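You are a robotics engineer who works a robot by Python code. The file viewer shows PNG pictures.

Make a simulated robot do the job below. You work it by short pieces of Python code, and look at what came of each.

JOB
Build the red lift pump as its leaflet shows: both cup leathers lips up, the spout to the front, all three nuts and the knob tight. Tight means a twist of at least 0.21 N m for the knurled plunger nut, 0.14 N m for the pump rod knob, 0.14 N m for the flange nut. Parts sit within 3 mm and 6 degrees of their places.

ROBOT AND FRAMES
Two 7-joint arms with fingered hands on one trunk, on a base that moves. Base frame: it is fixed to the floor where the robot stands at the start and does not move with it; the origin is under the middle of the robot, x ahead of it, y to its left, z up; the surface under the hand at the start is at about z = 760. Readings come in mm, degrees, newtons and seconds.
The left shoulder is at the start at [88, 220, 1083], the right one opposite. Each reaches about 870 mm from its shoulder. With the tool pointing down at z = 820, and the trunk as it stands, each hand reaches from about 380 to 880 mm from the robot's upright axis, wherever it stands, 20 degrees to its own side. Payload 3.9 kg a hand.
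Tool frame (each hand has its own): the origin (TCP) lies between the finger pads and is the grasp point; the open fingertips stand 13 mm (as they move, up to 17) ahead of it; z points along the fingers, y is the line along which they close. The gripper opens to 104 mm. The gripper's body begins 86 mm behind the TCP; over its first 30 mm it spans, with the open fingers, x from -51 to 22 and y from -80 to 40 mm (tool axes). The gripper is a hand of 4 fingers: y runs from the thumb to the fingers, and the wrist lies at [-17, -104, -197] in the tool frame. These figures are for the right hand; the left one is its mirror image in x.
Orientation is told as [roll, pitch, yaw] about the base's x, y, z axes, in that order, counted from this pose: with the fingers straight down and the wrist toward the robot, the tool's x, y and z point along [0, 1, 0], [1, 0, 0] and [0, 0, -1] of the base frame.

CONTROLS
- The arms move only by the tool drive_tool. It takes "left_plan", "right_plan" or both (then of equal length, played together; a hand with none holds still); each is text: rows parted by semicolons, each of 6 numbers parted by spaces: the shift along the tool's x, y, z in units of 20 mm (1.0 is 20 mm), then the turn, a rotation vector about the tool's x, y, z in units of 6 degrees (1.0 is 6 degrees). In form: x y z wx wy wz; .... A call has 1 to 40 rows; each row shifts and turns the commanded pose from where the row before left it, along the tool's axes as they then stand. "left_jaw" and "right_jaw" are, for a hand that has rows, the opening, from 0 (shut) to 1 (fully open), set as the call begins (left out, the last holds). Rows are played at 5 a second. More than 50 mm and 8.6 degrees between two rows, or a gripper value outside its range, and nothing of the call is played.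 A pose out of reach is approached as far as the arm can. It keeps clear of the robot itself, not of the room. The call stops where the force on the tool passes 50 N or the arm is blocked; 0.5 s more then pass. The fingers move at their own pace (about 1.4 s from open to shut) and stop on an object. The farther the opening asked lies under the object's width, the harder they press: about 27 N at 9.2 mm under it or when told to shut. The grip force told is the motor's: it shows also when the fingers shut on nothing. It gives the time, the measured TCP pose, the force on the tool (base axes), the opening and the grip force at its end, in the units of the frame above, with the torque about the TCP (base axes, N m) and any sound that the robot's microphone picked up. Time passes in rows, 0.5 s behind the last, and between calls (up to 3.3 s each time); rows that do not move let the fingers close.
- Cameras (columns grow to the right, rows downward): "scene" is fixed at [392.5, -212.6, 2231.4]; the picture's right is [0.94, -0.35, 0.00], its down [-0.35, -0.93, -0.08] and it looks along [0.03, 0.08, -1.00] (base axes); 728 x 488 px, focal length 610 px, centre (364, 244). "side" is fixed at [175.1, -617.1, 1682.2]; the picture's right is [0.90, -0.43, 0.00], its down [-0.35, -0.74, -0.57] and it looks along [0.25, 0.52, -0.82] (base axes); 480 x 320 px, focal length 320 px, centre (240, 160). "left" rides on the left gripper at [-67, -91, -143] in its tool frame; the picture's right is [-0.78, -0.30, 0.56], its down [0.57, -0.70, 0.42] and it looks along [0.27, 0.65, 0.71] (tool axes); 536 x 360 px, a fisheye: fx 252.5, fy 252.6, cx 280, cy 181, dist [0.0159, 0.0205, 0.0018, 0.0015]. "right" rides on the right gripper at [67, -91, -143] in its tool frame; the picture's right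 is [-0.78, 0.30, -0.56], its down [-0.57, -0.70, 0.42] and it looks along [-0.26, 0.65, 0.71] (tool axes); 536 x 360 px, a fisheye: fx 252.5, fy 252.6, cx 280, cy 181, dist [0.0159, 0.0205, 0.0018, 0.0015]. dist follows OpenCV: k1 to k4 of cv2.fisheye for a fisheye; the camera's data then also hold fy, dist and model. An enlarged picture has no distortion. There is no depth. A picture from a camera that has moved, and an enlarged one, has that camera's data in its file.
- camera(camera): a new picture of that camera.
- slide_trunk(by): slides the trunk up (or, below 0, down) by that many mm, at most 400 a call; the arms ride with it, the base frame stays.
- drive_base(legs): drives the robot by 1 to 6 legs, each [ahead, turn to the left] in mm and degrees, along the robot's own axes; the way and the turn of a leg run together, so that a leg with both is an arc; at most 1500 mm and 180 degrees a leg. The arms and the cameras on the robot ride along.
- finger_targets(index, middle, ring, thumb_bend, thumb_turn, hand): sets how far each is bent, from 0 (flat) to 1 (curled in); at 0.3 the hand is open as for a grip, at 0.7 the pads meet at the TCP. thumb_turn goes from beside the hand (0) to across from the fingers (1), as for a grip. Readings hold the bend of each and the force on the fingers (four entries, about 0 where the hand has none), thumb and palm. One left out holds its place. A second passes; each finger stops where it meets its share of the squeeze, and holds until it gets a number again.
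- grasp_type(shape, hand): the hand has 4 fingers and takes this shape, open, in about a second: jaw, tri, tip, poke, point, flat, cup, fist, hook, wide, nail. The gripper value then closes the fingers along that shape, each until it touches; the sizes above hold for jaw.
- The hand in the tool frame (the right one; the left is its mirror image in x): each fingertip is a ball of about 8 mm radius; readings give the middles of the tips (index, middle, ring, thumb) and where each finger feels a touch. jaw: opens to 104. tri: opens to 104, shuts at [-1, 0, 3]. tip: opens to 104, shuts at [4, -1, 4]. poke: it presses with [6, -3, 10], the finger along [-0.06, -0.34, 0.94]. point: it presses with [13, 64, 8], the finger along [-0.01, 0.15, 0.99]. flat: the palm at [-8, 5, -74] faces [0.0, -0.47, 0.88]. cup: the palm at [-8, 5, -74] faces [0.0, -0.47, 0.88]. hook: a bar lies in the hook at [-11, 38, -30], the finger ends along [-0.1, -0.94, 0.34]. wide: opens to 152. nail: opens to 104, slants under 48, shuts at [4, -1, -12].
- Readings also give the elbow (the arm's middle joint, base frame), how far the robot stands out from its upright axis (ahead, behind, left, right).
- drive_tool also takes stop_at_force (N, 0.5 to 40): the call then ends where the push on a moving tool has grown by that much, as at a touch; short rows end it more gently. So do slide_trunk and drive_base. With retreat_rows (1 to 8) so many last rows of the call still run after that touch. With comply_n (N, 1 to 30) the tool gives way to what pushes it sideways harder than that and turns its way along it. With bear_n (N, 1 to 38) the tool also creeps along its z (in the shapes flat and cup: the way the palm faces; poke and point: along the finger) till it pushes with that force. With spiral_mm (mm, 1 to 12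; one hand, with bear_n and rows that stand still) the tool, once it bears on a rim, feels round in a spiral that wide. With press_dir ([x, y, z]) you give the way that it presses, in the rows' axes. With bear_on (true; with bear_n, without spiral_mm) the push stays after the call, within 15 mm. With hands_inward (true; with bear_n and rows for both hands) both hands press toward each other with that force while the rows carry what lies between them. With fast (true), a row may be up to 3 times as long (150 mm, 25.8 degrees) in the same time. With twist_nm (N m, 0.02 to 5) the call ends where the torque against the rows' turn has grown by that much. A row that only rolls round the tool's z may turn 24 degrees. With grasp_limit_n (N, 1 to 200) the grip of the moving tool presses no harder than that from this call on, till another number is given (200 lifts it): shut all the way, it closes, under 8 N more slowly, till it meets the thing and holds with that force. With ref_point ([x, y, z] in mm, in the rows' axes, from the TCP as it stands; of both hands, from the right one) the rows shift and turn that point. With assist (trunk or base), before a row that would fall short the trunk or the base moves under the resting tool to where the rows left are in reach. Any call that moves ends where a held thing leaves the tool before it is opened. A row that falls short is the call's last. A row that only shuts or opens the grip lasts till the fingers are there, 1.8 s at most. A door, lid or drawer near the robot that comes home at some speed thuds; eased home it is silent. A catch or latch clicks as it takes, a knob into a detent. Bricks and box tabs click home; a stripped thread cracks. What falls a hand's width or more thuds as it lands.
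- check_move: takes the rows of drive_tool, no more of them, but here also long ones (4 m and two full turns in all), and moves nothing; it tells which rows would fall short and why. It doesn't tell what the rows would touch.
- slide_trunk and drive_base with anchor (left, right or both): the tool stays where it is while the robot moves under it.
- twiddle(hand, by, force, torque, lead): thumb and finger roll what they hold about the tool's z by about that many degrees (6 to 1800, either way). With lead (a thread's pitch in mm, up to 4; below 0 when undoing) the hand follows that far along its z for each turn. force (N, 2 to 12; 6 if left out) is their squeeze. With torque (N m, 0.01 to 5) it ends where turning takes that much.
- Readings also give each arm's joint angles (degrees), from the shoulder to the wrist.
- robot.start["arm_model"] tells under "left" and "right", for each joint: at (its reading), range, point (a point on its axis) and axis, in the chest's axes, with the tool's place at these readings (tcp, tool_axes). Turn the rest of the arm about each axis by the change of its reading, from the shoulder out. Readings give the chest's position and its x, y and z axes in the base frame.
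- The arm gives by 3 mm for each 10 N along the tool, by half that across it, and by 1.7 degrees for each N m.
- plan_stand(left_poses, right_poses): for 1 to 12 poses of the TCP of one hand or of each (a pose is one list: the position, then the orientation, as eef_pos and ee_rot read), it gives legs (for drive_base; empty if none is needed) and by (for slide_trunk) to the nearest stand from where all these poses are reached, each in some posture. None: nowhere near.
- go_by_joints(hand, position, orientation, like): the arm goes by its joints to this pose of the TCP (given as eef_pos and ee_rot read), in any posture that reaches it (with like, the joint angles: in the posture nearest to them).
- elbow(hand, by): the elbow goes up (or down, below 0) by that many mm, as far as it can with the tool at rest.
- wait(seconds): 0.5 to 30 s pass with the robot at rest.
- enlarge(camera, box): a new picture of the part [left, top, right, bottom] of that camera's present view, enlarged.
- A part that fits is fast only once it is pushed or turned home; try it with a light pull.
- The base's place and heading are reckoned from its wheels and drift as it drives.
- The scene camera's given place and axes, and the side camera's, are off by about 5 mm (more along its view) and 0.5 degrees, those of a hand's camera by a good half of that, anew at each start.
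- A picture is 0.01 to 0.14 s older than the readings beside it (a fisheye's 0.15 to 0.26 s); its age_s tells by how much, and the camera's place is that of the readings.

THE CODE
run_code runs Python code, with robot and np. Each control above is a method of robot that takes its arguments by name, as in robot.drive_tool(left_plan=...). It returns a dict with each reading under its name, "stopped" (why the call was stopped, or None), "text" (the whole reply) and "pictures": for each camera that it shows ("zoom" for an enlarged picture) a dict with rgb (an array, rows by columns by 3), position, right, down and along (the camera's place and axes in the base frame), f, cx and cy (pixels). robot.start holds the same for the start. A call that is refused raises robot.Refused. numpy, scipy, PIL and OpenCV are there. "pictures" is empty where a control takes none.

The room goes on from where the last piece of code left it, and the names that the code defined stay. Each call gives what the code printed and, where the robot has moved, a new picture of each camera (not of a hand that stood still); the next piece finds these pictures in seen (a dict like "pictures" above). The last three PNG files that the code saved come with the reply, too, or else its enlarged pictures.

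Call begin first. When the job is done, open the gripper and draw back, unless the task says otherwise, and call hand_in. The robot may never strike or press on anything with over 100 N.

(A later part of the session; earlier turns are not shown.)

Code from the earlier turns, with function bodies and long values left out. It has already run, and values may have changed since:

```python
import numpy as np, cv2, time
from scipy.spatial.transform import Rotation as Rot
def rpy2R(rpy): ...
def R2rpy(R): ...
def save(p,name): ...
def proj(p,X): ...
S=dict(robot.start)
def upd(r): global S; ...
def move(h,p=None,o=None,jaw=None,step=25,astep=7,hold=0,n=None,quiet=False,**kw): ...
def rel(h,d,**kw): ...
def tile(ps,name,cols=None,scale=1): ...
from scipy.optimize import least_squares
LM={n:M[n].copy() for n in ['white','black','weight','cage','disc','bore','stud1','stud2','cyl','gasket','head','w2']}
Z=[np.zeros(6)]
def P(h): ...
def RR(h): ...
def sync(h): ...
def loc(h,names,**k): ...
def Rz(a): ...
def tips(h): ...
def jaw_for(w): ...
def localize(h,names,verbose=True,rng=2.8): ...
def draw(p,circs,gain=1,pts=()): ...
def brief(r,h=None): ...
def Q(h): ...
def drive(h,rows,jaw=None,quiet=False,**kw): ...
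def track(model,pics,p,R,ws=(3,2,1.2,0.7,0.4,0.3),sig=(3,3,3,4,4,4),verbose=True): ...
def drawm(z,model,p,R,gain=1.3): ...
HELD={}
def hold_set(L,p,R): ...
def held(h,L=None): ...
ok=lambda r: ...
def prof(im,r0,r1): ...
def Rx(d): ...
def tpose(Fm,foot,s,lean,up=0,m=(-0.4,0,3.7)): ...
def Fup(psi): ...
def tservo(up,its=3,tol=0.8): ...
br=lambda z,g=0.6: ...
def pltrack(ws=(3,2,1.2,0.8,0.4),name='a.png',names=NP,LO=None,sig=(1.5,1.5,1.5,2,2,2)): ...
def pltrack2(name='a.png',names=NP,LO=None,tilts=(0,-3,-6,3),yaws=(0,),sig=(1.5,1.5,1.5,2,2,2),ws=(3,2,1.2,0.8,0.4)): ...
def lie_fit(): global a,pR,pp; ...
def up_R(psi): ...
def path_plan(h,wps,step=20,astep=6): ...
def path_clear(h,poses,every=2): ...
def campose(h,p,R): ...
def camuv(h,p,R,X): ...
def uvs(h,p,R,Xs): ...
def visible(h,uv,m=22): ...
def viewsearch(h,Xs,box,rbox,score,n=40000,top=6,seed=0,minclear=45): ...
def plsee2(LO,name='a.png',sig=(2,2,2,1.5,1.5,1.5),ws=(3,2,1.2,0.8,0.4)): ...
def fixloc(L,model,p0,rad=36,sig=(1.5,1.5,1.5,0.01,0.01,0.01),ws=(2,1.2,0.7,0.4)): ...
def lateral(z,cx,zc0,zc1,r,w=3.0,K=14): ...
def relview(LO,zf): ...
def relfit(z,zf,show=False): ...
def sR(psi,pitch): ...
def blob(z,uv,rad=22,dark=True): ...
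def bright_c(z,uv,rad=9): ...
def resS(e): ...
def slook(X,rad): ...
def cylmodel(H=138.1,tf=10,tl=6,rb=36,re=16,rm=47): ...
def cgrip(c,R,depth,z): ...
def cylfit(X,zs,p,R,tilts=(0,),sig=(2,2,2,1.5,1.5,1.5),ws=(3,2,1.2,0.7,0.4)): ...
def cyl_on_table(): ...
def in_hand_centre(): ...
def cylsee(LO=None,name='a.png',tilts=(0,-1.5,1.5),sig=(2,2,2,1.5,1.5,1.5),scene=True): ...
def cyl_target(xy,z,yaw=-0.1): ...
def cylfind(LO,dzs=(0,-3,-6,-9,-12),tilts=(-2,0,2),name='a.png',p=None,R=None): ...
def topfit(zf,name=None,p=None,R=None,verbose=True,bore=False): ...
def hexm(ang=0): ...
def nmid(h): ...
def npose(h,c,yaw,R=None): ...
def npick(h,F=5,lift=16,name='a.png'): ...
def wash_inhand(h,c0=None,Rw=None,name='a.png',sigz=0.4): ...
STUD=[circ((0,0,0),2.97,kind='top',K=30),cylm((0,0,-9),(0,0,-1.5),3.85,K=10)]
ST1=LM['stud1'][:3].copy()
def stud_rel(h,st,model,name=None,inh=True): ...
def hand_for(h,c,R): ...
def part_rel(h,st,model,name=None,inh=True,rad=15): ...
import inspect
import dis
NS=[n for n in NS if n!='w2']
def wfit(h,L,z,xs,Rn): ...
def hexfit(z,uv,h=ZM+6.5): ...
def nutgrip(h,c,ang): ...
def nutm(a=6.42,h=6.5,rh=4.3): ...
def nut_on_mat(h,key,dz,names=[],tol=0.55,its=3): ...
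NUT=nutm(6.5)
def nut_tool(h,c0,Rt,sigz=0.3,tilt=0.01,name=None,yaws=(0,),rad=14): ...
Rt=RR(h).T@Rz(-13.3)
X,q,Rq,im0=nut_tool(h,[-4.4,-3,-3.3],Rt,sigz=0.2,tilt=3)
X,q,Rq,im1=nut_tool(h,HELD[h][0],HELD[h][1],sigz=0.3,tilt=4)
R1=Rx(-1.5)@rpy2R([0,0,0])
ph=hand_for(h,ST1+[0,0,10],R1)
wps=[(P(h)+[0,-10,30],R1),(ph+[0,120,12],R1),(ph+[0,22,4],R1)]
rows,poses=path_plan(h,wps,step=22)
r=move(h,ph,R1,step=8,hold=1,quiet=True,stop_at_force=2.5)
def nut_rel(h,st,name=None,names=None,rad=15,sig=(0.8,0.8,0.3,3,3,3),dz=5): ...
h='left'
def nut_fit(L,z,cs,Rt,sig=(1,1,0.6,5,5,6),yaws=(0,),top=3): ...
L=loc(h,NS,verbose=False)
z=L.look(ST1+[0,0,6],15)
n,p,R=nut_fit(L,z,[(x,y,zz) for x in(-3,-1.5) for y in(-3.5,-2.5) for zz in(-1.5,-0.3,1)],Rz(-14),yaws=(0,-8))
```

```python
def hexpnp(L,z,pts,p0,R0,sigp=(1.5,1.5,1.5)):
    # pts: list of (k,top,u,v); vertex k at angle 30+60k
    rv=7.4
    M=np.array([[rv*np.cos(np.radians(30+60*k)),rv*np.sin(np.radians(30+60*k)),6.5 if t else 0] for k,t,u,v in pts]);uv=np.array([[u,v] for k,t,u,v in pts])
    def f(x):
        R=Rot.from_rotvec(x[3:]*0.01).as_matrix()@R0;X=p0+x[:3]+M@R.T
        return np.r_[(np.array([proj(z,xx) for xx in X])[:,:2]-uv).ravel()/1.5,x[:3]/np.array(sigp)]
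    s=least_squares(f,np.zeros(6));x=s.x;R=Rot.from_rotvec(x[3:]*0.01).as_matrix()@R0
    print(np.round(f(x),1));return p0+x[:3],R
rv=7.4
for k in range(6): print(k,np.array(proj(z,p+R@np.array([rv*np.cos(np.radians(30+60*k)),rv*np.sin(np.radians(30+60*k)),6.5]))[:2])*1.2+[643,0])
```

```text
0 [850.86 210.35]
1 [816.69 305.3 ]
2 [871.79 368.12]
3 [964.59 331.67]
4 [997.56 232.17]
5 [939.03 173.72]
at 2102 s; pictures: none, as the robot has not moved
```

```python
cv_=lambda u,v:((u-643)/1.2,v/1.2)
pts=[(5,1,*cv_(947,177)),(4,1,*cv_(1001,236)),(3,1,*cv_(975,335)),(0,1,*cv_(852,210)),(4,0,*cv_(1039,267)),(3,0,*cv_(1007,368))]
for sp in[(1.5,1.5,1.5),(5,5,5)]:
    p2,R2_=hexpnp(L,z,pts,p,R,sp);print(p2,L.R.T@(p2-L.p),R2_[:2,2]*57.3, 'top centre tool',L.R.T@(p2+R2_[:,2]*6.5-L.p))
p3,R3=track(NUT,[z],p2,R2_,sig=(1,1,1,5,5,6),ws=(0.3,0.2,0.15),verbose=False);print(p3,L.R.T@(p3-L.p),R3[:2,2]*57.3,LASTINL)
tile([drawm(br(z,0.6),NUT,p2,R2_),drawm(br(z,0.6),NUT,p3,R3)],'a.png',2,1.2)
```

```text
[-2.3 -0.9  2.   0.1 -1.3  0.1  0.1 -0.3  0.2  1.7  1.1 -0.7  0.6  0.4 -0.8]
[457.33  -9.63 839.92] [-2.48 -2.29  1.87] [-1.26 -8.39] top centre tool [-3.62 -2.42 -4.53]
[-2.2 -0.6  1.9  0.4 -1.2  0.   0.5 -0.2 -0.1  1.6  1.  -1.2  0.3  0.2 -0.4]
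[458.03  -9.19 838.89] [-2.01 -1.6   2.88] [-1.6  -8.44] top centre tool [-3.16 -1.76 -3.51]
[457.6   -9.34 839.7 ] [-2.19 -2.03  2.08] [ -1.21 -10.42] 84
at 2102 s; pictures: a.png
```

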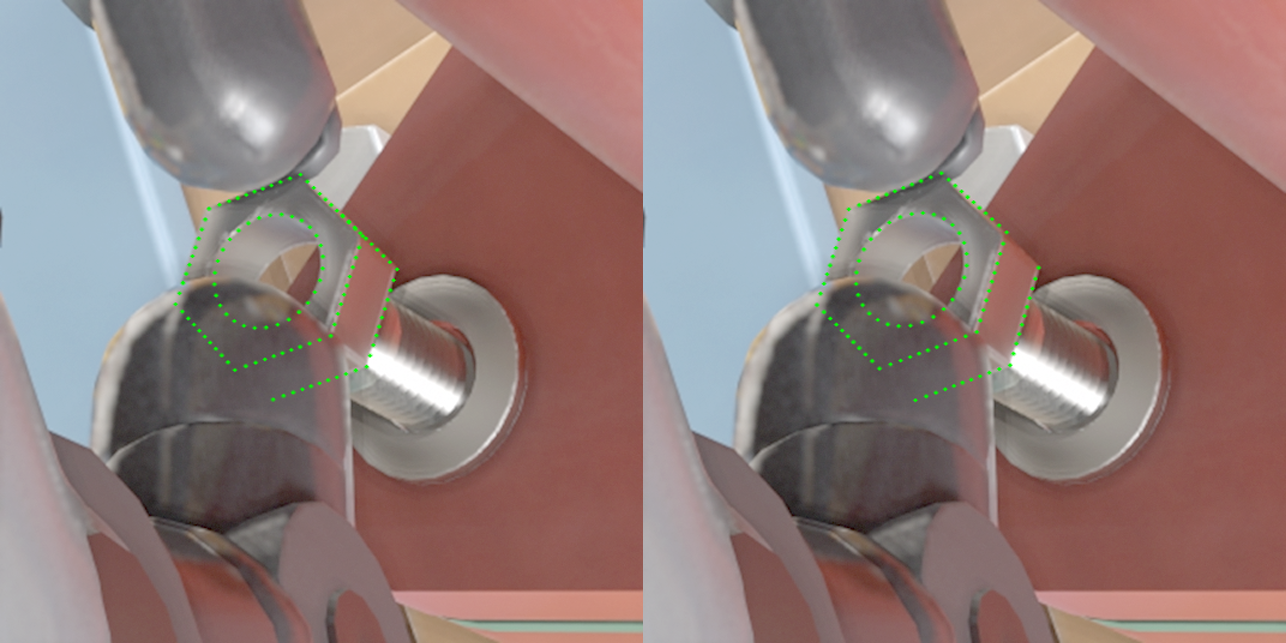

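```python
h='left'
pn=np.array([457.1,-9.8,840.2]);hold_set(L,pn,R2_)
Rl=Rx(-6.5)@rpy2R([0,0,0])
off=P(h)-L.p
r=move(h,hand_for(h,ST1+[0,0,1.8],Rl)+off,Rl,step=3,astep=2.5,hold=1,quiet=True,stop_at_force=2);brief(r,h)
L=loc(h,[n for n in NS if n!='stud1'],verbose=False);z=L.look(ST1+[0,0,3],15)
p0,R0=held(h,L)
n,p,R=nut_fit(L,z,[HELD[h][0]+d for d in([0,0,0],[0.6,0,0],[-0.6,0,0],[0,0.5,0],[0,-0.5,0])],R0,sig=(0.6,0.6,0.3,4,4,4))
hold_set(L,p,R);print(p-ST1)
tile([drawm(dict(z,rgb=drawm(br(z,0.6),STUD[:1],ST1,np.eye(3))),NUT,p,R),draw(br(z,0.6),[],1)],'a.png',2,1.2)
```

```text
L pos [456.2  -7.2 841.1] rot [-6.4  0.1  0. ] F [-1.4  0.5 -0.2] T [-0.02 -0.03  0.02] w 6.7 gf 2.5 t 2102.4
   touch [[-3.1, 4.6, -5.0], None, None, [1.2, -8.9, -6.0]] ff [2.2, 0.1, 0.0, 0.1, 2.3]
  extra {'stops so far': '1, the hardest at 61 N'}
   88 [454.65  -9.18 839.71] tool [-2.48 -2.44  1.44] tilt [-2.6 -4.6] ang -9.2
   86 [454.45  -9.27 839.68] tool [-2.57 -2.63  1.48] tilt [ 2.9 -2.4] ang -8.8
   86 [454.73  -9.12 839.56] tool [-2.41 -2.36  1.58] tilt [-2.3 -4.7] ang -9.1
[-0.55  0.92  2.91]
at 2103 s; pictures: scene, left, side, a.png
```

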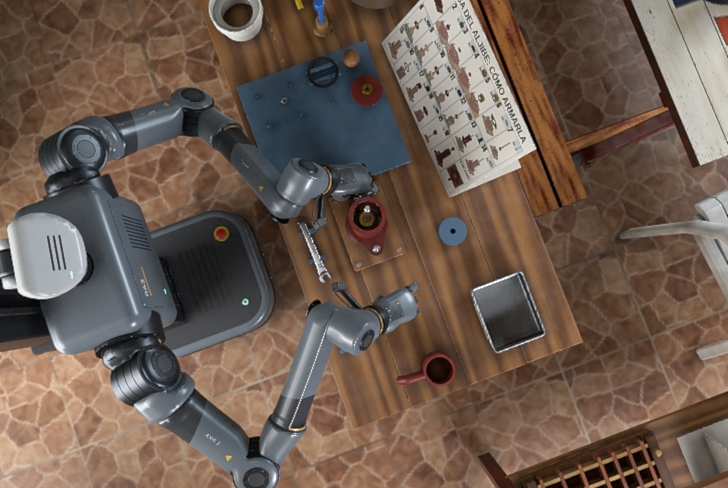

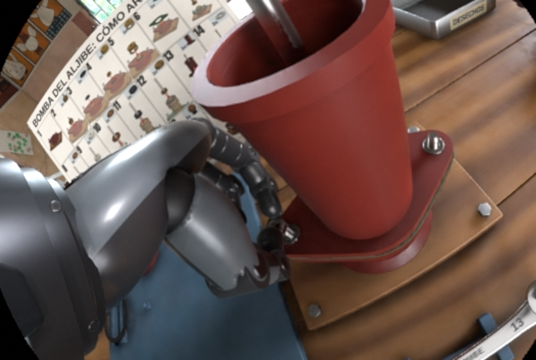

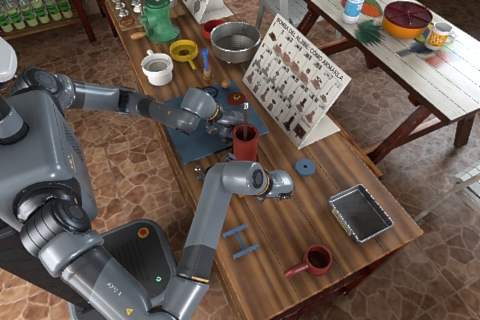

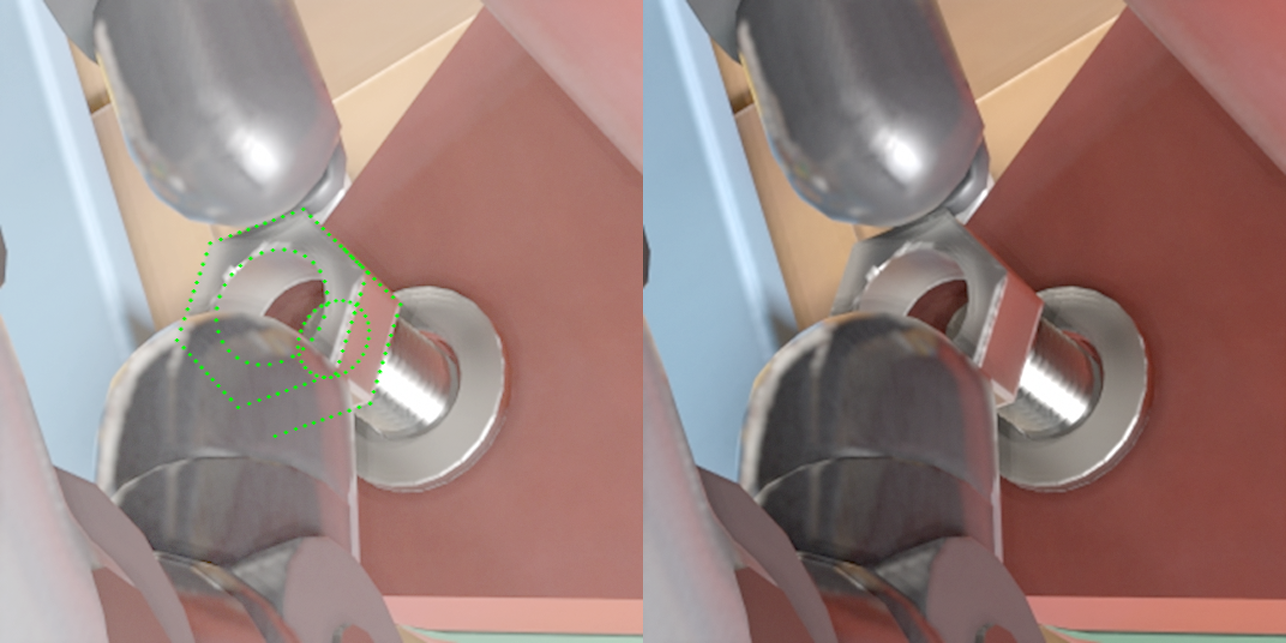

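```python
h='left'
def nut_now(h,st,name=None,sig=(0.6,0.6,0.5,4,4,5),yaws=(0,),dz=3,zs=(0,)):
    L=loc(h,[n for n in NS if np.linalg.norm(LM[n][:3]-st)>1],verbose=False);z=L.look(st+[0,0,dz],15)
    p0,R0=held(h,L)
    n,p,R=nut_fit(L,z,[HELD[h][0]+np.array(d)+[0,0,zz] for zz in zs for d in([0,0,0],[0.6,0,0],[-0.6,0,0],[0,0.5,0],[0,-0.5,0])],R0,sig=sig,yaws=yaws,top=2)
    hold_set(L,p,R);print('  err',p-st,'hand',L.p,L.n)
    ims=[drawm(dict(z,rgb=drawm(br(z,0.6),STUD[:1],st,np.eye(3))),NUT,p,R),draw(br(z,0.6),[],1)]
    if name: tile(ims,name,2,1.2)
    return L,p-st,R,z
r=rel(h,[0.5,-0.9,-1.6],step=3,hold=1,quiet=True,stop_at_force=2);brief(r,h)
L,e,R,z=nut_now(h,ST1,'b.png',sig=(0.6,0.6,0.25,4,4,4))
if np.hypot(*e[:2])<0.9:
    r=rel(h,[-0.6*e[0],-0.6*e[1],-e[2]-1.8],step=1,hold=2,quiet=True,stop_at_force=1.5);brief(r,h);print(r['stopped'])
    L,e,R,z=nut_now(h,ST1,'a.png',zs=(0,-1))
```

```text
L pos [457.   -8.  838.9] rot [-6.4  0.1  0. ] F [-0.2  0.   0.2] T [-0.02  0.02 -0.02] w 6.7 gf 3.0 t 2103.7
   touch [[-3.0, 4.1, -5.3], None, None, [1.2, -9.3, -6.3]] ff [2.2, 0.0, 0.1, 0.1, 2.3]
  extra {'stops so far': '1, the hardest at 61 N'}
   93 [455.37 -10.34 837.23] tool [-2.74 -2.56  1.33] tilt [-1.3 -2.1] ang -9.4
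   90 [455.44 -10.23 837.24] tool [-2.64 -2.49  1.31] tilt [-3.1 -3.7] ang -8.8
  err [ 0.17 -0.24  0.44] hand [457.93  -7.47 838.24] ['stud2', 'bNL', 'bNR', 'bFR']
L pos [457.8  -7.6 838.5] rot [-6.4  0.1  0. ] F [0.18 0.44 0.04] T [-0.01 -0.04 -0.02] w 6.7 gf 2.5 t 2105.4
   touch [[-2.8, 3.8, -5.3], None, None, [0.9, -9.3, -5.5]] ff [2.3, 0.0, 0.0, 0.1, 2.2]
  extra {'stops so far': '1, the hardest at 61 N'}
None
   87 [454.35 -10.09 836.15] tool [-2.72 -2.94  0.96] tilt [ 1.6 -4.6] ang -7.7
   82 [454.54 -10.03 836.06] tool [-2.65 -2.74  1.04] tilt [-1.3 -5.5] ang -8.1
  err [-0.85  0.01 -0.64] hand [457.29  -7.29 836.8 ] ['stud2', 'bNL', 'bNR', 'bFR']
at 2106 s; pictures: scene, left, side, b.png, a.png
```

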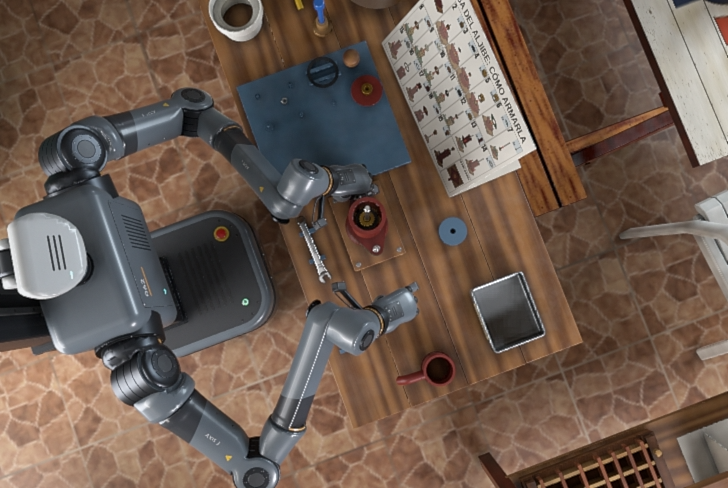

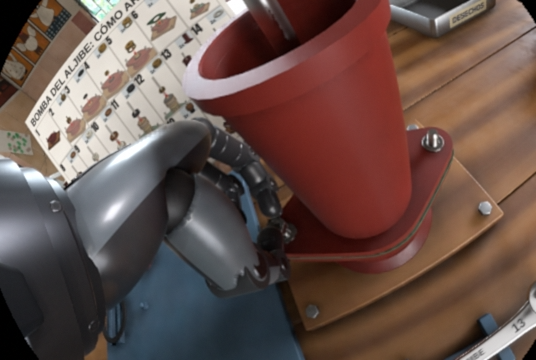

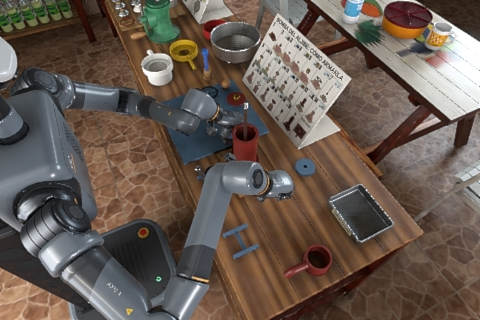

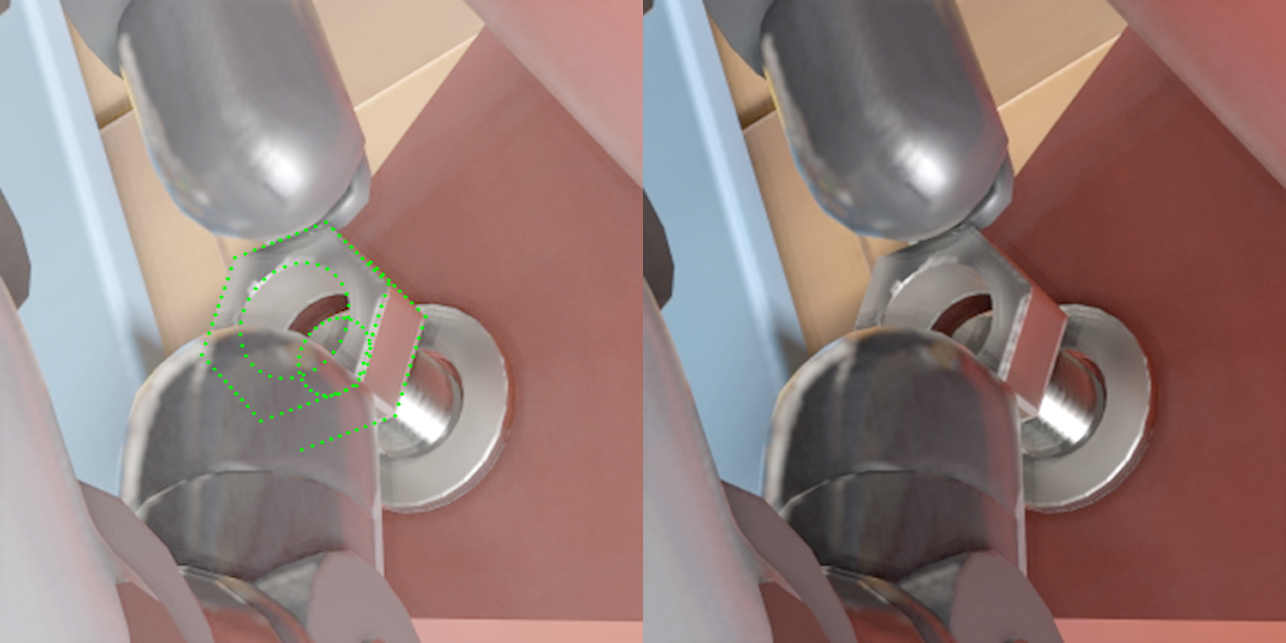

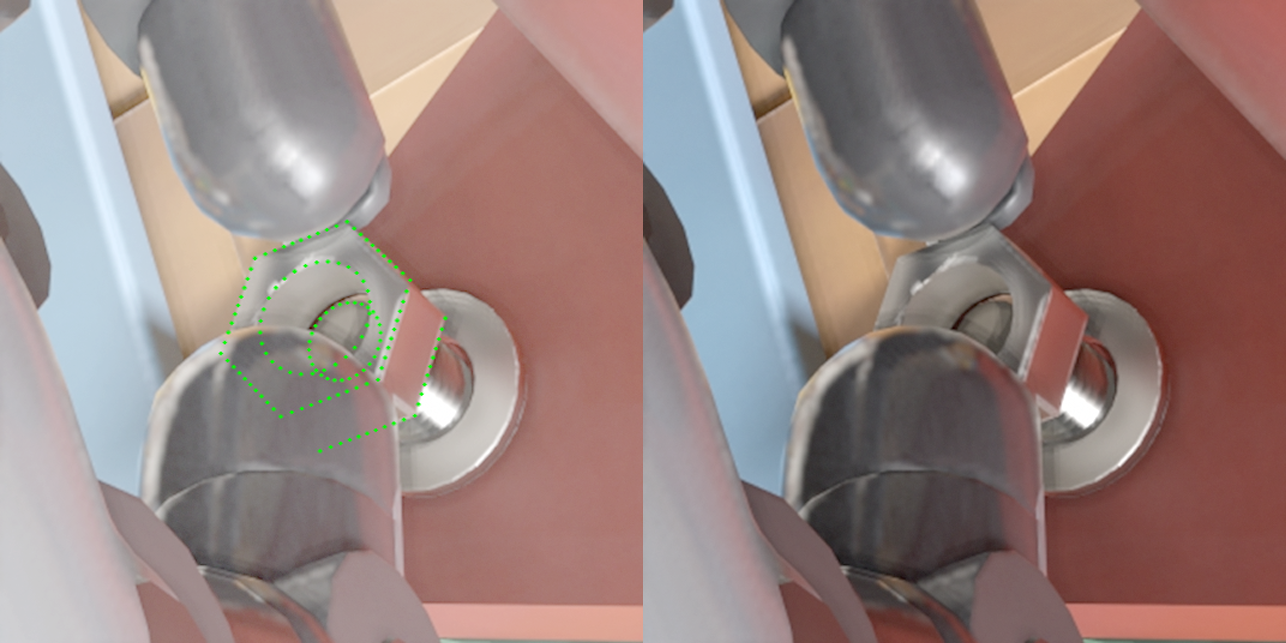

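```python
h='left'
r=rel(h,[0.6,0.1,-2.0],step=0.7,hold=3,quiet=True,stop_at_force=2);brief(r,h);print(r['stopped'])
L,e,R,z=nut_now(h,ST1,'a.png',zs=(0,-1,-2))
```

```text
L pos [457.9  -8.5 835.1] rot [-6.4  0.1  0. ] F [ 0.43  0.09 -0.22] T [-0.02  0.01  0.  ] w 6.7 gf 2.8 t 2107.3
   touch [[-2.7, 4.0, -4.3], None, None, [0.0, -9.2, -6.5]] ff [2.2, 0.1, 0.0, 0.0, 2.0]
  extra {'stops so far': '1, the hardest at 61 N'}
None
   88 [454.14 -10.72 834.97] tool [-3.2  -3.61 -0.01] tilt [ 1.7 -3.8] ang -9.4
   87 [454.4  -10.61 834.58] tool [-3.03 -3.35  0.38] tilt [ 1.7 -3.7] ang -9.4
  err [-1.06 -0.63 -1.82] hand [457.75  -7.55 834.61] ['stud2', 'bNL', 'bNR', 'bFR']
at 2108 s; pictures: scene, side, a.png
```

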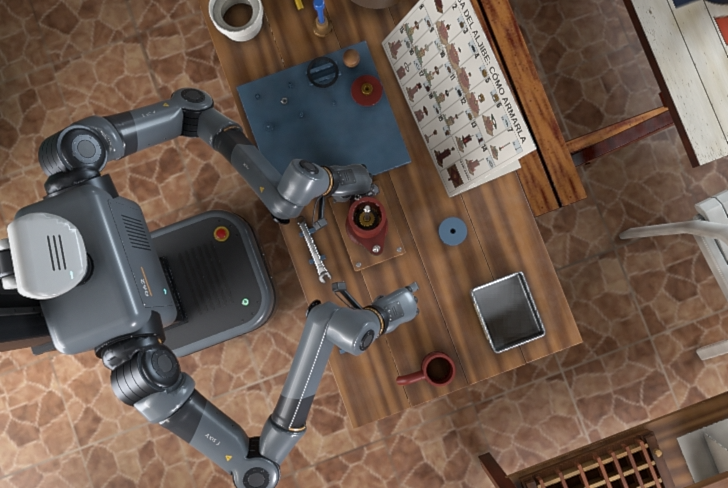

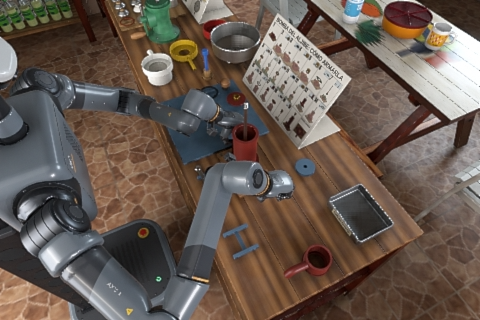

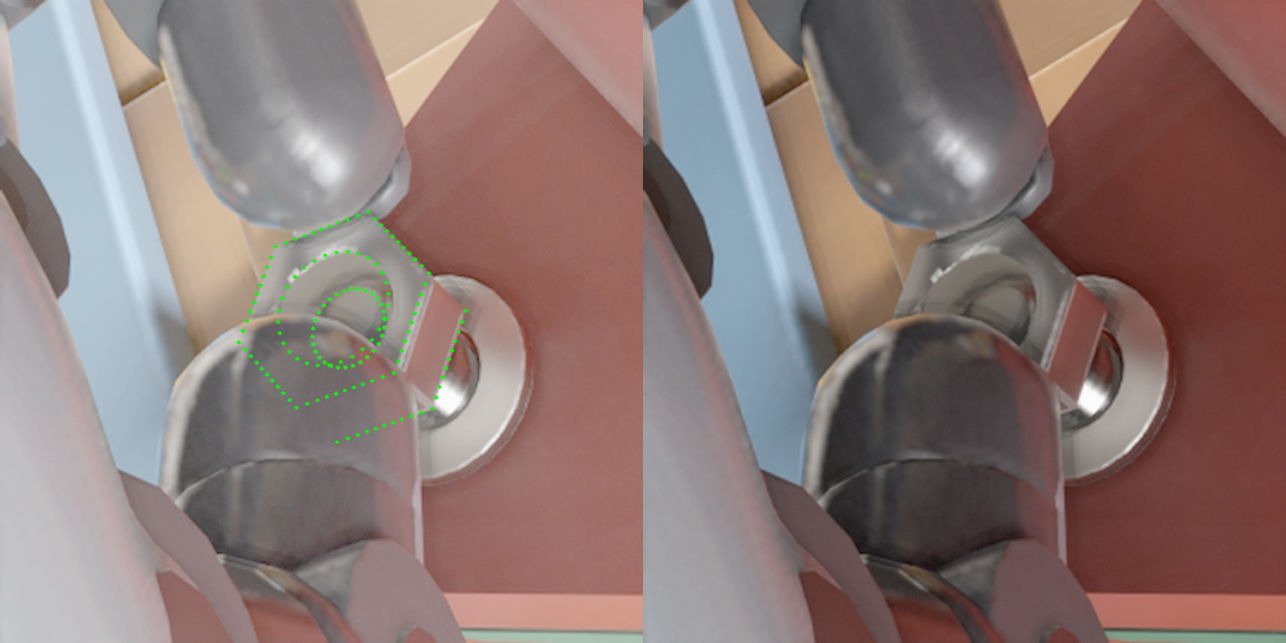

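```python
h='left'
def nut_on(h,st,z0s,name=None,angs=(0,20,40),tilt=3,L=None,rad=15):
    if L is None: L=loc(h,[n for n in NS if np.linalg.norm(LM[n][:3]-st)>1],verbose=False)
    z=L.look(np.r_[st[:2],np.mean(z0s)+4],rad);res=[]
    for z0 in z0s:
        for a in angs:
            p,R=track(NUT,[z],np.r_[st[:2],z0],Rz(a),sig=(0.25,0.25,1.0,tilt,tilt,10),ws=(1.0,0.6,0.35,0.2),verbose=False);res.append((LASTINL,p,R))
    res.sort(key=lambda x:-x[0])
    for n,p,R in res[:2]: print('  ',n,p,'tool',L.R.T@(p-L.p),'tilt',np.round(R[:2,2]*57.3,1),'ang',round(np.degrees(np.arctan2(R[1,0],R[0,0]))%60,1))
    n,p,R=res[0]
    ims=[drawm(dict(z,rgb=drawm(br(z,0.6),STUD[:1],st,np.eye(3))),NUT,p,R),draw(br(z,0.6),[],1)]
    if name: tile(ims,name,2,1.2)
    return L,p,R,ims
r=rel(h,[0.3,0.0,-2.0],step=0.7,hold=3,quiet=True,stop_at_force=2);brief(r,h);print(r['stopped'])
L,p,R,ims=nut_on(h,ST1,(831,832.2,833.4),'a.png',angs=(-9,))
```

```text
L pos [457.1  -7.7 831.3] rot [-6.4  0.1  0. ] F [ 0.14  0.21 -0.04] T [ 0.   -0.01 -0.01] w 6.7 gf 2.8 t 2109.2
   touch [[-3.1, 4.1, -5.9], None, None, [0.1, -9.1, -4.5]] ff [2.5, 0.1, 0.0, 0.0, 2.2]
  extra {'stops so far': '1, the hardest at 61 N'}
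None
   86 [455.24 -10.58 830.86] tool [-2.86 -3.01  0.93] tilt [2.2 2.2] ang 50.9
   83 [455.16 -10.62 830.97] tool [-2.92 -3.08  0.83] tilt [2.4 2.1] ang 50.8
at 2110 s; pictures: scene, left, side, a.png
```

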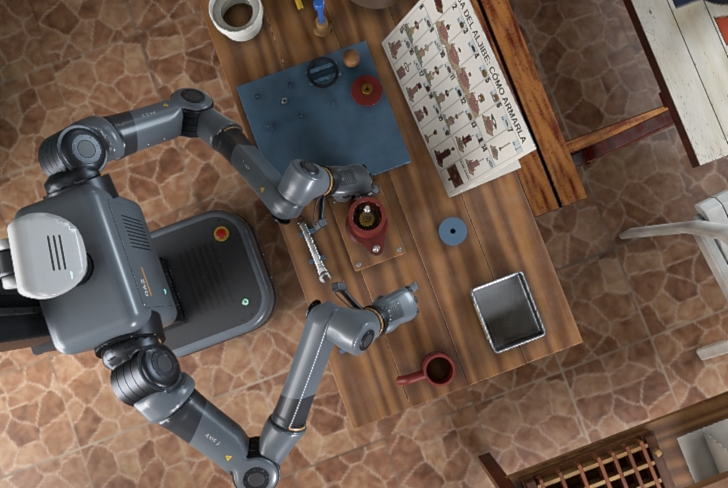

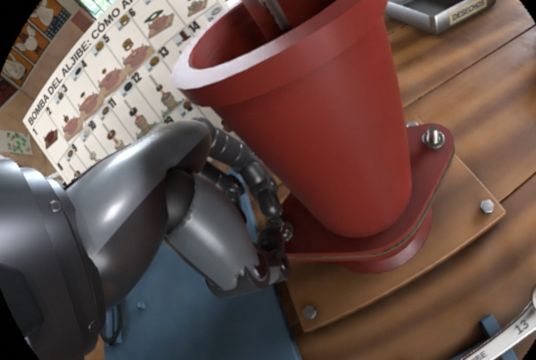

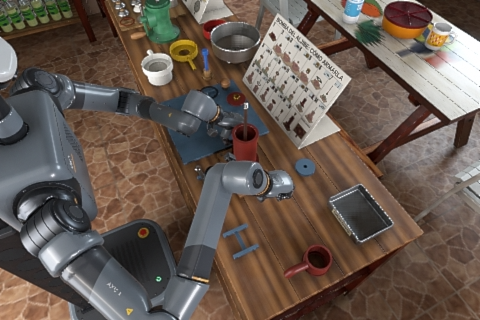

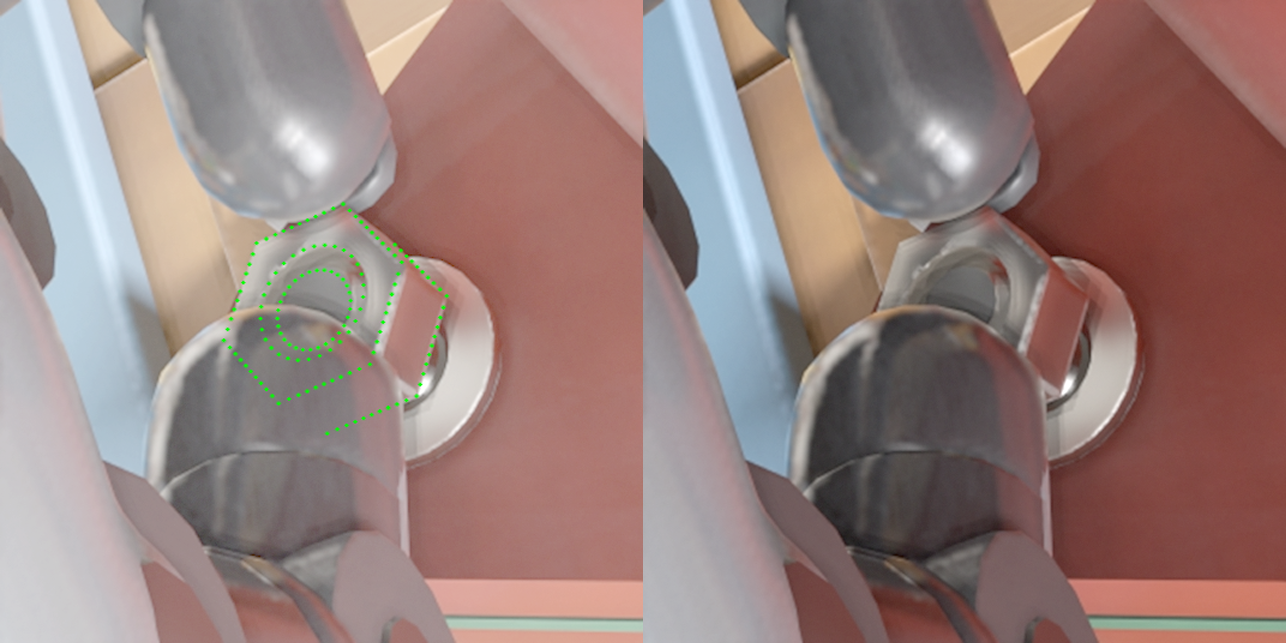

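```python
h='left'
r=rel(h,[0.0,0.0,-1.6],step=0.7,hold=3,quiet=True,stop_at_force=1.5);brief(r,h);print(r['stopped'])
L,p,R,ims0=nut_on(h,ST1,(828,829.2,830.4),None,angs=(-9,))
r=drive(h,Z*5,jaw=jaw_for(24),grasp_limit_n=200,quiet=True);brief(r,h)
L,p,R,ims=nut_on(h,ST1,(825.2,826.6,828,829.4),None,angs=(-9,10,30))
tile([ims0[0],ims[0],ims[1]],'a.png',3,0.9)
```

```text
L pos [459.2  -6.1 832.4] rot [-6.4  0.1  0. ] F [ 0.94 -1.14  0.24] T [-0.02  0.03  0.03] w 6.4 gf 2.4 t 2111.2
   touch [[-2.6, 4.5, -4.9], None, None, [-0.5, -8.8, -4.2]] ff [2.2, 0.1, 0.1, 0.1, 2.1]
  STOPPED: stopped in row 5 (left hand): the force on the tool changed by as much as was asked; the commanded pose now li
  extra {'stops so far': '1, the hardest at 61 N'}
L pos [459.2  -6.1 832.4] rot [-6.4  0.1  0. ] F [ 0.94 -1.14  0.24] T [-0.02  0.03  0.03] w 6.4 gf 2.4 t 2111.2
   touch [[-2.6, 4.5, -4.9], None, None, [-0.5, -8.8, -4.2]] ff [2.2, 0.1, 0.1, 0.1, 2.1]
  STOPPED: stopped in row 5 (left hand): the force on the tool changed by as much as was asked; the commanded pose now li
  extra {'stops so far': '1, the hardest at 61 N'}
stopped in row 5 (left hand): the force on the tool changed by as much as was asked; the commanded pose now lies on the row's line, as far along as the tool got
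   90 [455.54 -10.23 829.57] tool [-2.97 -2.89  1.43] tilt [-1.8 -1. ] ang 49.7
   89 [455.21 -10.27 829.7 ] tool [-3.02 -3.22  1.31] tilt [3.8 0.3] ang 48.9
L pos [459.2  -6.2 832.5] rot [-6.4  0.1  0. ] F [ 0.2  -0.13 -0.14] T [0.01 0.02 0.  ] w 23.0 gf 0.0 t 2113.7
  extra {'stops so far': '1, the hardest at 61 N'}
   111 [455.41 -10.22 829.77] tool [-2.89 -2.89  1.38] tilt [-1.5 -1. ] ang 49.6
   95 [455.02  -9.95 828.  ] tool [-2.43 -3.28  3.11] tilt [5.6 0.5] ang 52.7
at 2114 s; pictures: scene, left, side, a.png
```

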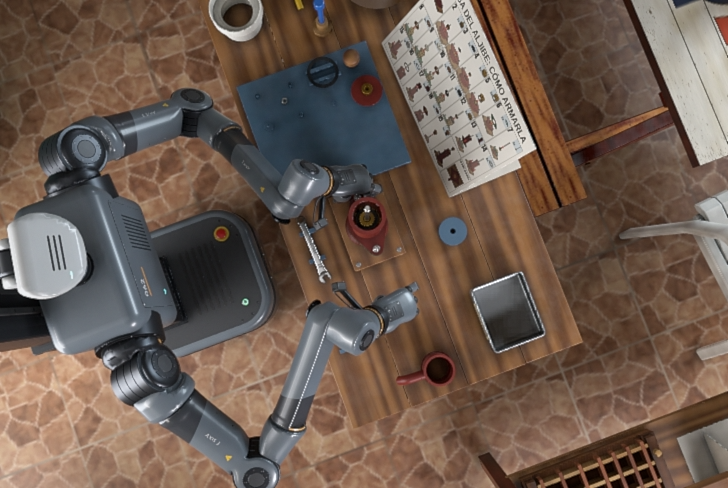

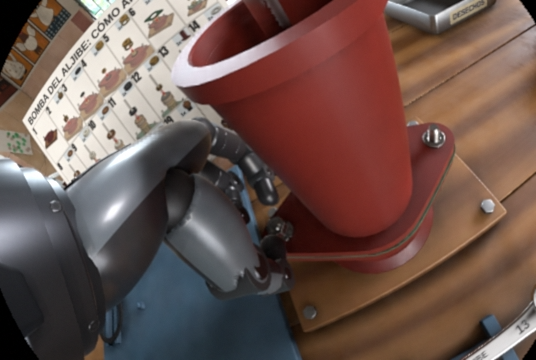

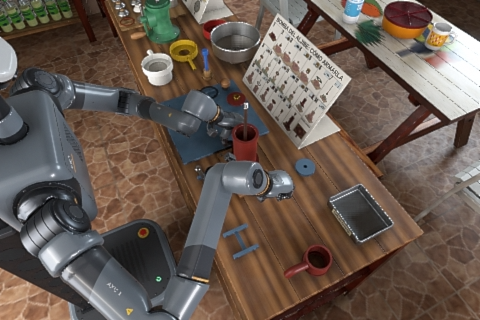

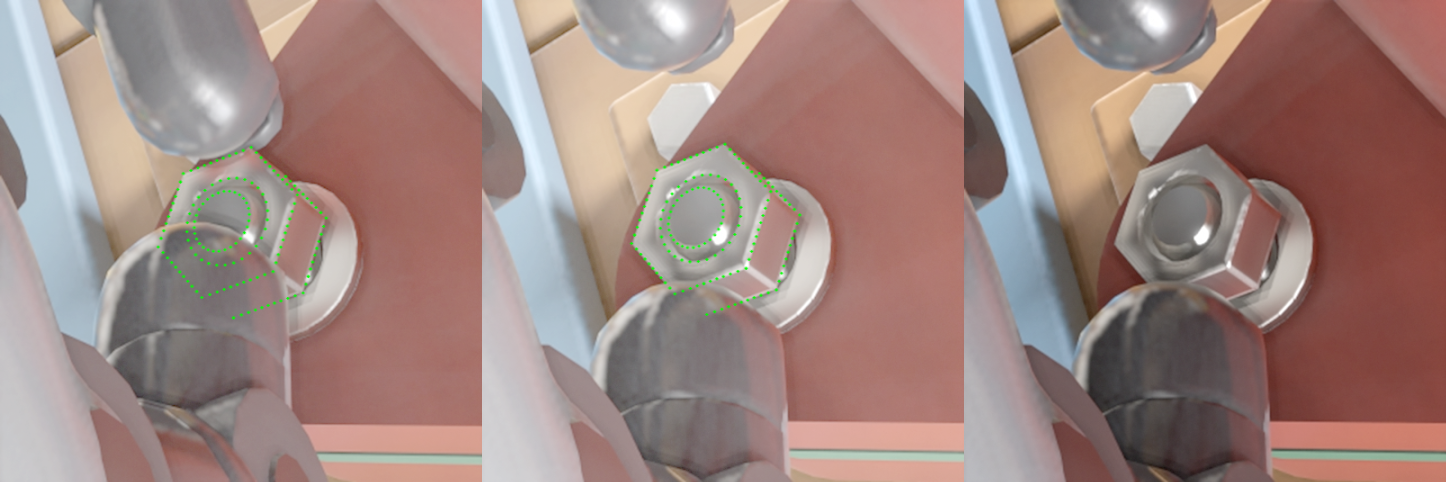

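```python
h='left';sync(h)
R1=Rx(-1.5)@rpy2R([0,0,0])
r=move(h,P(h)+[0,4,22],step=8,quiet=True,stop_at_force=3);brief(r,h)
r=move(h,P(h)+[0,30,15],R1,step=12,quiet=True);brief(r,h)
r=robot.grasp_type(shape='tip',hand=h);upd(r)
for w in(24,17,13,9):
    r=drive(h,Z*5,jaw=jaw_for(w),quiet=True);print(w,S['left_gripper_width'],tips(h).tolist())
X=localize(h,[],verbose=False);z=X.look(X.p+X.R@[-4,-1,3],25);save(draw(br(z,0.6),[],1),'a.png')
r=drive(h,Z*4,jaw=jaw_for(22),quiet=True)
```

```text
L pos [458.2  -8.5 820.1] rot [-6.4  0.   0. ] F [-2.4 -0.2  2.7] T [-0.01  0.02 -0.02] w 23.9 gf 0.1 t 2115.7
  STOPPED: stopped in row 3 (left hand): the force on the tool changed by as much as was asked; the commanded pose now li
  extra {'stops so far': '1, the hardest at 61 N'}
L pos [458.2  -8.5 820.1] rot [-6.4  0.   0. ] F [-2.4 -0.2  2.7] T [-0.01  0.02 -0.02] w 23.9 gf 0.1 t 2115.7
  STOPPED: stopped in row 3 (left hand): the force on the tool changed by as much as was asked; the commanded pose now li
  extra {'stops so far': '1, the hardest at 61 N'}
L pos [485.2 -19.1 814.8] rot [-5.6  4.7 -0.5] F [-7.2 -4.4 12.9] T [ 0.22 -0.06  0.23] w 26.7 gf 0.0 t 2116.8
   touch [None, None, None, [-0.9, -20.8, -9.5]] ff [0.0, 0.0, 0.0, 0.1, 4.9]
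  extra {'stops so far': '1, the hardest at 61 N'}
24 21.9 [[-8.3, 18.6, 3.8], [10.8, -3.7, -46.4], [29.8, -6.8, -54.4], [3.0, -16.9, 2.0]]
17 14.7 [[-8.6, 15.8, 3.7], [10.9, -2.8, -45.1], [29.8, -6.8, -54.4], [2.2, -10.3, 1.1]]
13 11.9 [[-8.2, 14.4, 4.1], [10.9, -2.8, -45.1], [29.8, -6.8, -54.4], [1.0, -8.6, 1.1]]
9 8.2 [[-8.2, 11.8, 4.3], [10.9, -2.8, -45.1], [29.8, -6.8, -54.4], [1.1, -6.6, 0.9]]
at 2127 s; hardest force stop 74 N; pictures: scene, left, side, a.png
```

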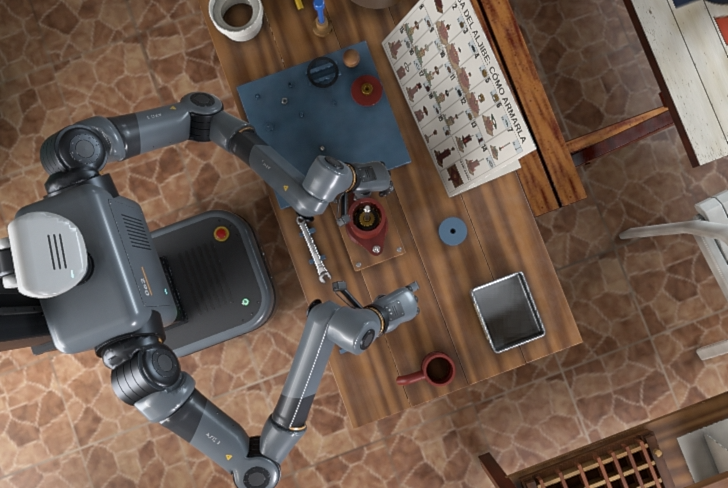

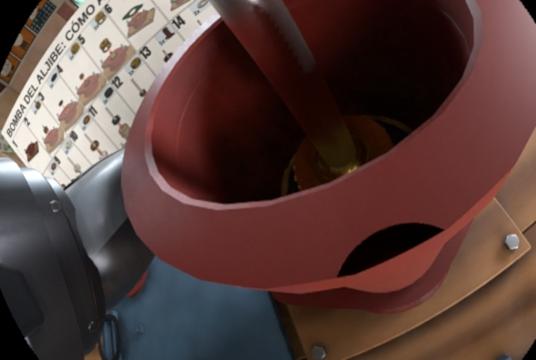

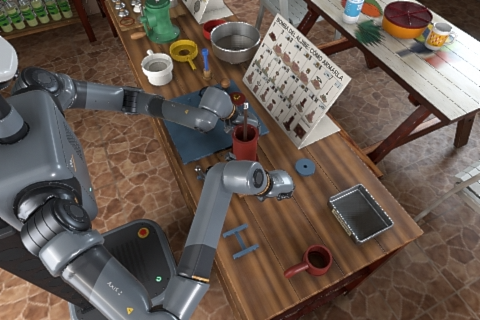

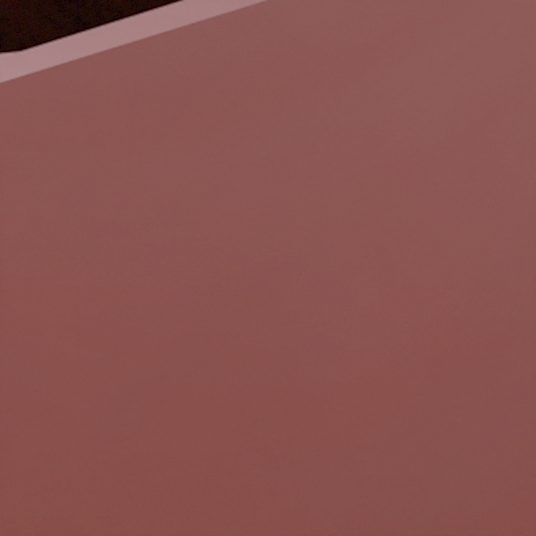

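```python
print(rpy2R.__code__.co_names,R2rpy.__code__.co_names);print(R0)
R0=np.array([[0,1,0],[1,0,0],[0,0,-1.]])
print(rpy2R([0,0,0]))
r=robot.wait(seconds=0.5);upd(r);print(r['text'])
sync('left');sync('right');print(P('left'),R2rpy(RR('left')),P('right'),R2rpy(RR('right')))
# which globals do my helpers rely on?
used=set()
def names(c):
    s={i.argval for i in dis.get_instructions(c) if i.opname=='LOAD_GLOBAL'}
    for k in c.co_consts:
        if hasattr(k,'co_code'): s|=names(k)
    return s
US={}
for k,v in list(globals().items()):
    if callable(v) and hasattr(v,'__code__') and v.__globals__ is globals():
        for nme in names(v.__code__):
            if nme in globals() and not callable(globals()[nme]) and not inspect.ismodule(globals()[nme]): US.setdefault(nme,[]).append(k)
print({k:v[:4] for k,v in US.items()})
```

```text
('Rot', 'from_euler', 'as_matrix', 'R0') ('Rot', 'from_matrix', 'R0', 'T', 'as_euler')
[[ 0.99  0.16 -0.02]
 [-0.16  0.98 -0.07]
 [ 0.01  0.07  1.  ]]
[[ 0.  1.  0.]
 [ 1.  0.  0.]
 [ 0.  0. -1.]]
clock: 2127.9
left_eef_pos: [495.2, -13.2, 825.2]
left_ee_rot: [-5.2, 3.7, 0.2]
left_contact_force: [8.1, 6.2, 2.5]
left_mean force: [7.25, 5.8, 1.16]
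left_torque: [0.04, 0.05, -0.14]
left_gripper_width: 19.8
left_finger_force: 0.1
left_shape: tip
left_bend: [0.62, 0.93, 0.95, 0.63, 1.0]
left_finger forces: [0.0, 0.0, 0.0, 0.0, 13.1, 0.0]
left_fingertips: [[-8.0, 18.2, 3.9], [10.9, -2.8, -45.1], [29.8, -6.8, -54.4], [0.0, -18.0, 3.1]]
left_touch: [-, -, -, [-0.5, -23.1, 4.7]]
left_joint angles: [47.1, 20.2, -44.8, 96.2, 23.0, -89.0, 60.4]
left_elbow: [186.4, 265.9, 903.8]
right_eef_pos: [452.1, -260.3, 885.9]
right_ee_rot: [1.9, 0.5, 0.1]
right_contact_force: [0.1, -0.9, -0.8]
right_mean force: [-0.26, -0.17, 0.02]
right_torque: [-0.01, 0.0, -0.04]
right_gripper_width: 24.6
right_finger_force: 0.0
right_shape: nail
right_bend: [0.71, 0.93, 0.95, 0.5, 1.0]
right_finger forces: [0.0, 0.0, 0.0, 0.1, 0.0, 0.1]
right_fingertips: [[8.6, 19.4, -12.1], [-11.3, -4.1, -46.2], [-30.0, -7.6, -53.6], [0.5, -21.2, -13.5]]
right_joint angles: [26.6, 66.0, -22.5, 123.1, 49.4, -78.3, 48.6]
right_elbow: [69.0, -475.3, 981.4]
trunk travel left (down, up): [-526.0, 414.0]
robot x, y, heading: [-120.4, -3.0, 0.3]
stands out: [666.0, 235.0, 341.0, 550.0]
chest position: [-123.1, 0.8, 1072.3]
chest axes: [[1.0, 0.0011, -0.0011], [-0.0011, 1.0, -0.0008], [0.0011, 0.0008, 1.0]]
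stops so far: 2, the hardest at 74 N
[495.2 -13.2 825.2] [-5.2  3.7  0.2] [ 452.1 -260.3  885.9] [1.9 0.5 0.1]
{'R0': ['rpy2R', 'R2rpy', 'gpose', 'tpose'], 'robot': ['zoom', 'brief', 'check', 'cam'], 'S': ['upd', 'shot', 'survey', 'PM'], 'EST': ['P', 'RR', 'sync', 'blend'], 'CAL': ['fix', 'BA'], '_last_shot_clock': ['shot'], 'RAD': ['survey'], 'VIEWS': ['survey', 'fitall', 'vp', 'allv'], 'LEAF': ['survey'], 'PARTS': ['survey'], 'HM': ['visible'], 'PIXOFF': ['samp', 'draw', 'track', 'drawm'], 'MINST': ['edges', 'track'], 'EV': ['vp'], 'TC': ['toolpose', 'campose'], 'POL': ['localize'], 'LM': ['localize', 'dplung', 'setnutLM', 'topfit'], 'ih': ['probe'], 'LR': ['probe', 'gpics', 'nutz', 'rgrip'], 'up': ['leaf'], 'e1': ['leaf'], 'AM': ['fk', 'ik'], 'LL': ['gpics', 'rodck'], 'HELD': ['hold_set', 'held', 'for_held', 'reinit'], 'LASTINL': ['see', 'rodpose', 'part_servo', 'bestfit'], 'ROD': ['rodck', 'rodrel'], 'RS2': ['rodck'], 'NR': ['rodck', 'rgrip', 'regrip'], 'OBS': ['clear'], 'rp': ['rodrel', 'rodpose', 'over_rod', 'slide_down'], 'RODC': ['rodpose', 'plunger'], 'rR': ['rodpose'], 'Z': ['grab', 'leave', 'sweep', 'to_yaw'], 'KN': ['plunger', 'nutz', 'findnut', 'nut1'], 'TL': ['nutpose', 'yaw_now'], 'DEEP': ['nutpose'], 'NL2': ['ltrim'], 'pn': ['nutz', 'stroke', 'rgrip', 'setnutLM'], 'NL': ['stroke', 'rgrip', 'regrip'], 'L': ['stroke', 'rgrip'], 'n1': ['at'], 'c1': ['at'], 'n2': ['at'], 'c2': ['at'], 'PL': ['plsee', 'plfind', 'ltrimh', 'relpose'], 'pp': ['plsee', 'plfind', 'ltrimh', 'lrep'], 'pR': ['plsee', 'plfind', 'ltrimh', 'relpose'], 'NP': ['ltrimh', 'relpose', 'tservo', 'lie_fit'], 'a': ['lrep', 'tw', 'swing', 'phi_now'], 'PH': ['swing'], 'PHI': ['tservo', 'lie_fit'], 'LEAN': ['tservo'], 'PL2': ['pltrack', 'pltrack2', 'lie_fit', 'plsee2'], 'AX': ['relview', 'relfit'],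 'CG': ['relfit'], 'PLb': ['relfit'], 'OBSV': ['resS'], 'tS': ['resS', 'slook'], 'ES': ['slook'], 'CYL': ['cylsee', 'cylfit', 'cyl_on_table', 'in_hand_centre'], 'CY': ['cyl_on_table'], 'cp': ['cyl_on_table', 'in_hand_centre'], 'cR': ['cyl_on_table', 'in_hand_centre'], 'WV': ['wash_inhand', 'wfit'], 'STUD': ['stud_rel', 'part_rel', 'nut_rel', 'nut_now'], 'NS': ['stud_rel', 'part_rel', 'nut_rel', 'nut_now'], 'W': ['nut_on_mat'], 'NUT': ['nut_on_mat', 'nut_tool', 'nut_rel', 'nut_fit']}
at 2128 s; pictures: scene, side
```

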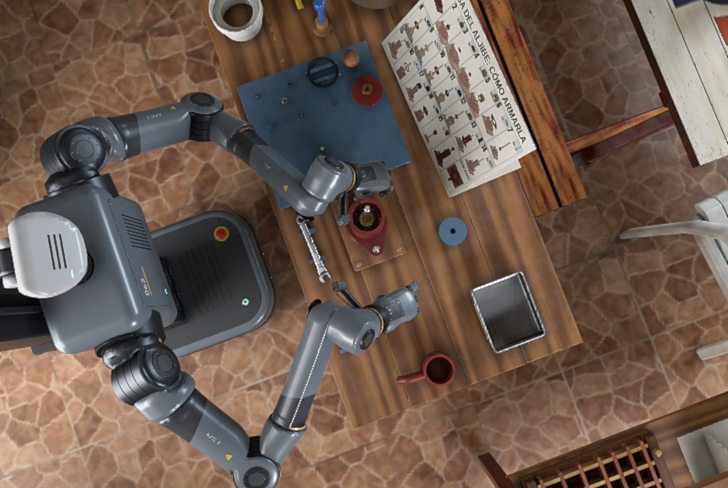

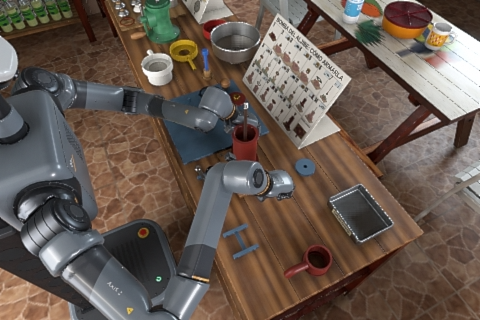

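```python
R0_=R0.copy()
h='left'
r=rel(h,[3,4,3],step=3,hold=2,quiet=True,stop_at_force=6);brief(r,h)
assert S['left_eef_pos'][2]>825 and S['left_eef_pos'][1]>-12
r=rel(h,[0,12,25],step=6,hold=2,quiet=True,stop_at_force=4);brief(r,h)
```

```text
L pos [497.8 -10.9 824.2] rot [-5.1  3.8  0.2] F [ 7.69  6.17 -4.03] T [ 0.05 -0.01 -0.07] w 22.2 gf 0.2 t 2129.1
   touch [None, None, None, [-2.1, -25.9, 5.5]] ff [0.1, 0.0, 0.0, 0.0, 13.7]
  STOPPED: stopped in row 4 (left hand): the force on the tool changed by as much as was asked; the commanded pose now li
  extra {'stops so far': '2, the hardest at 74 N'}
L pos [497.8 -10.9 824.2] rot [-5.1  3.8  0.2] F [ 7.69  6.17 -4.03] T [ 0.05 -0.01 -0.07] w 22.2 gf 0.2 t 2129.1
   touch [None, None, None, [-2.1, -25.9, 5.5]] ff [0.1, 0.0, 0.0, 0.0, 13.7]
  STOPPED: stopped in row 4 (left hand): the force on the tool changed by as much as was asked; the commanded pose now li
  extra {'stops so far': '2, the hardest at 74 N'}
Traceback (most recent call last):
  File "code318", line 5, in <module>
    assert S['left_eef_pos'][2]>825 and S['left_eef_pos'][1]>-12
           ^^^^^^^^^^^^^^^^^^^^^^^^^^^^^^^^^^^^^^^^^^^^^^^^^^^^^
AssertionError
at 2129 s; pictures: scene, side
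```

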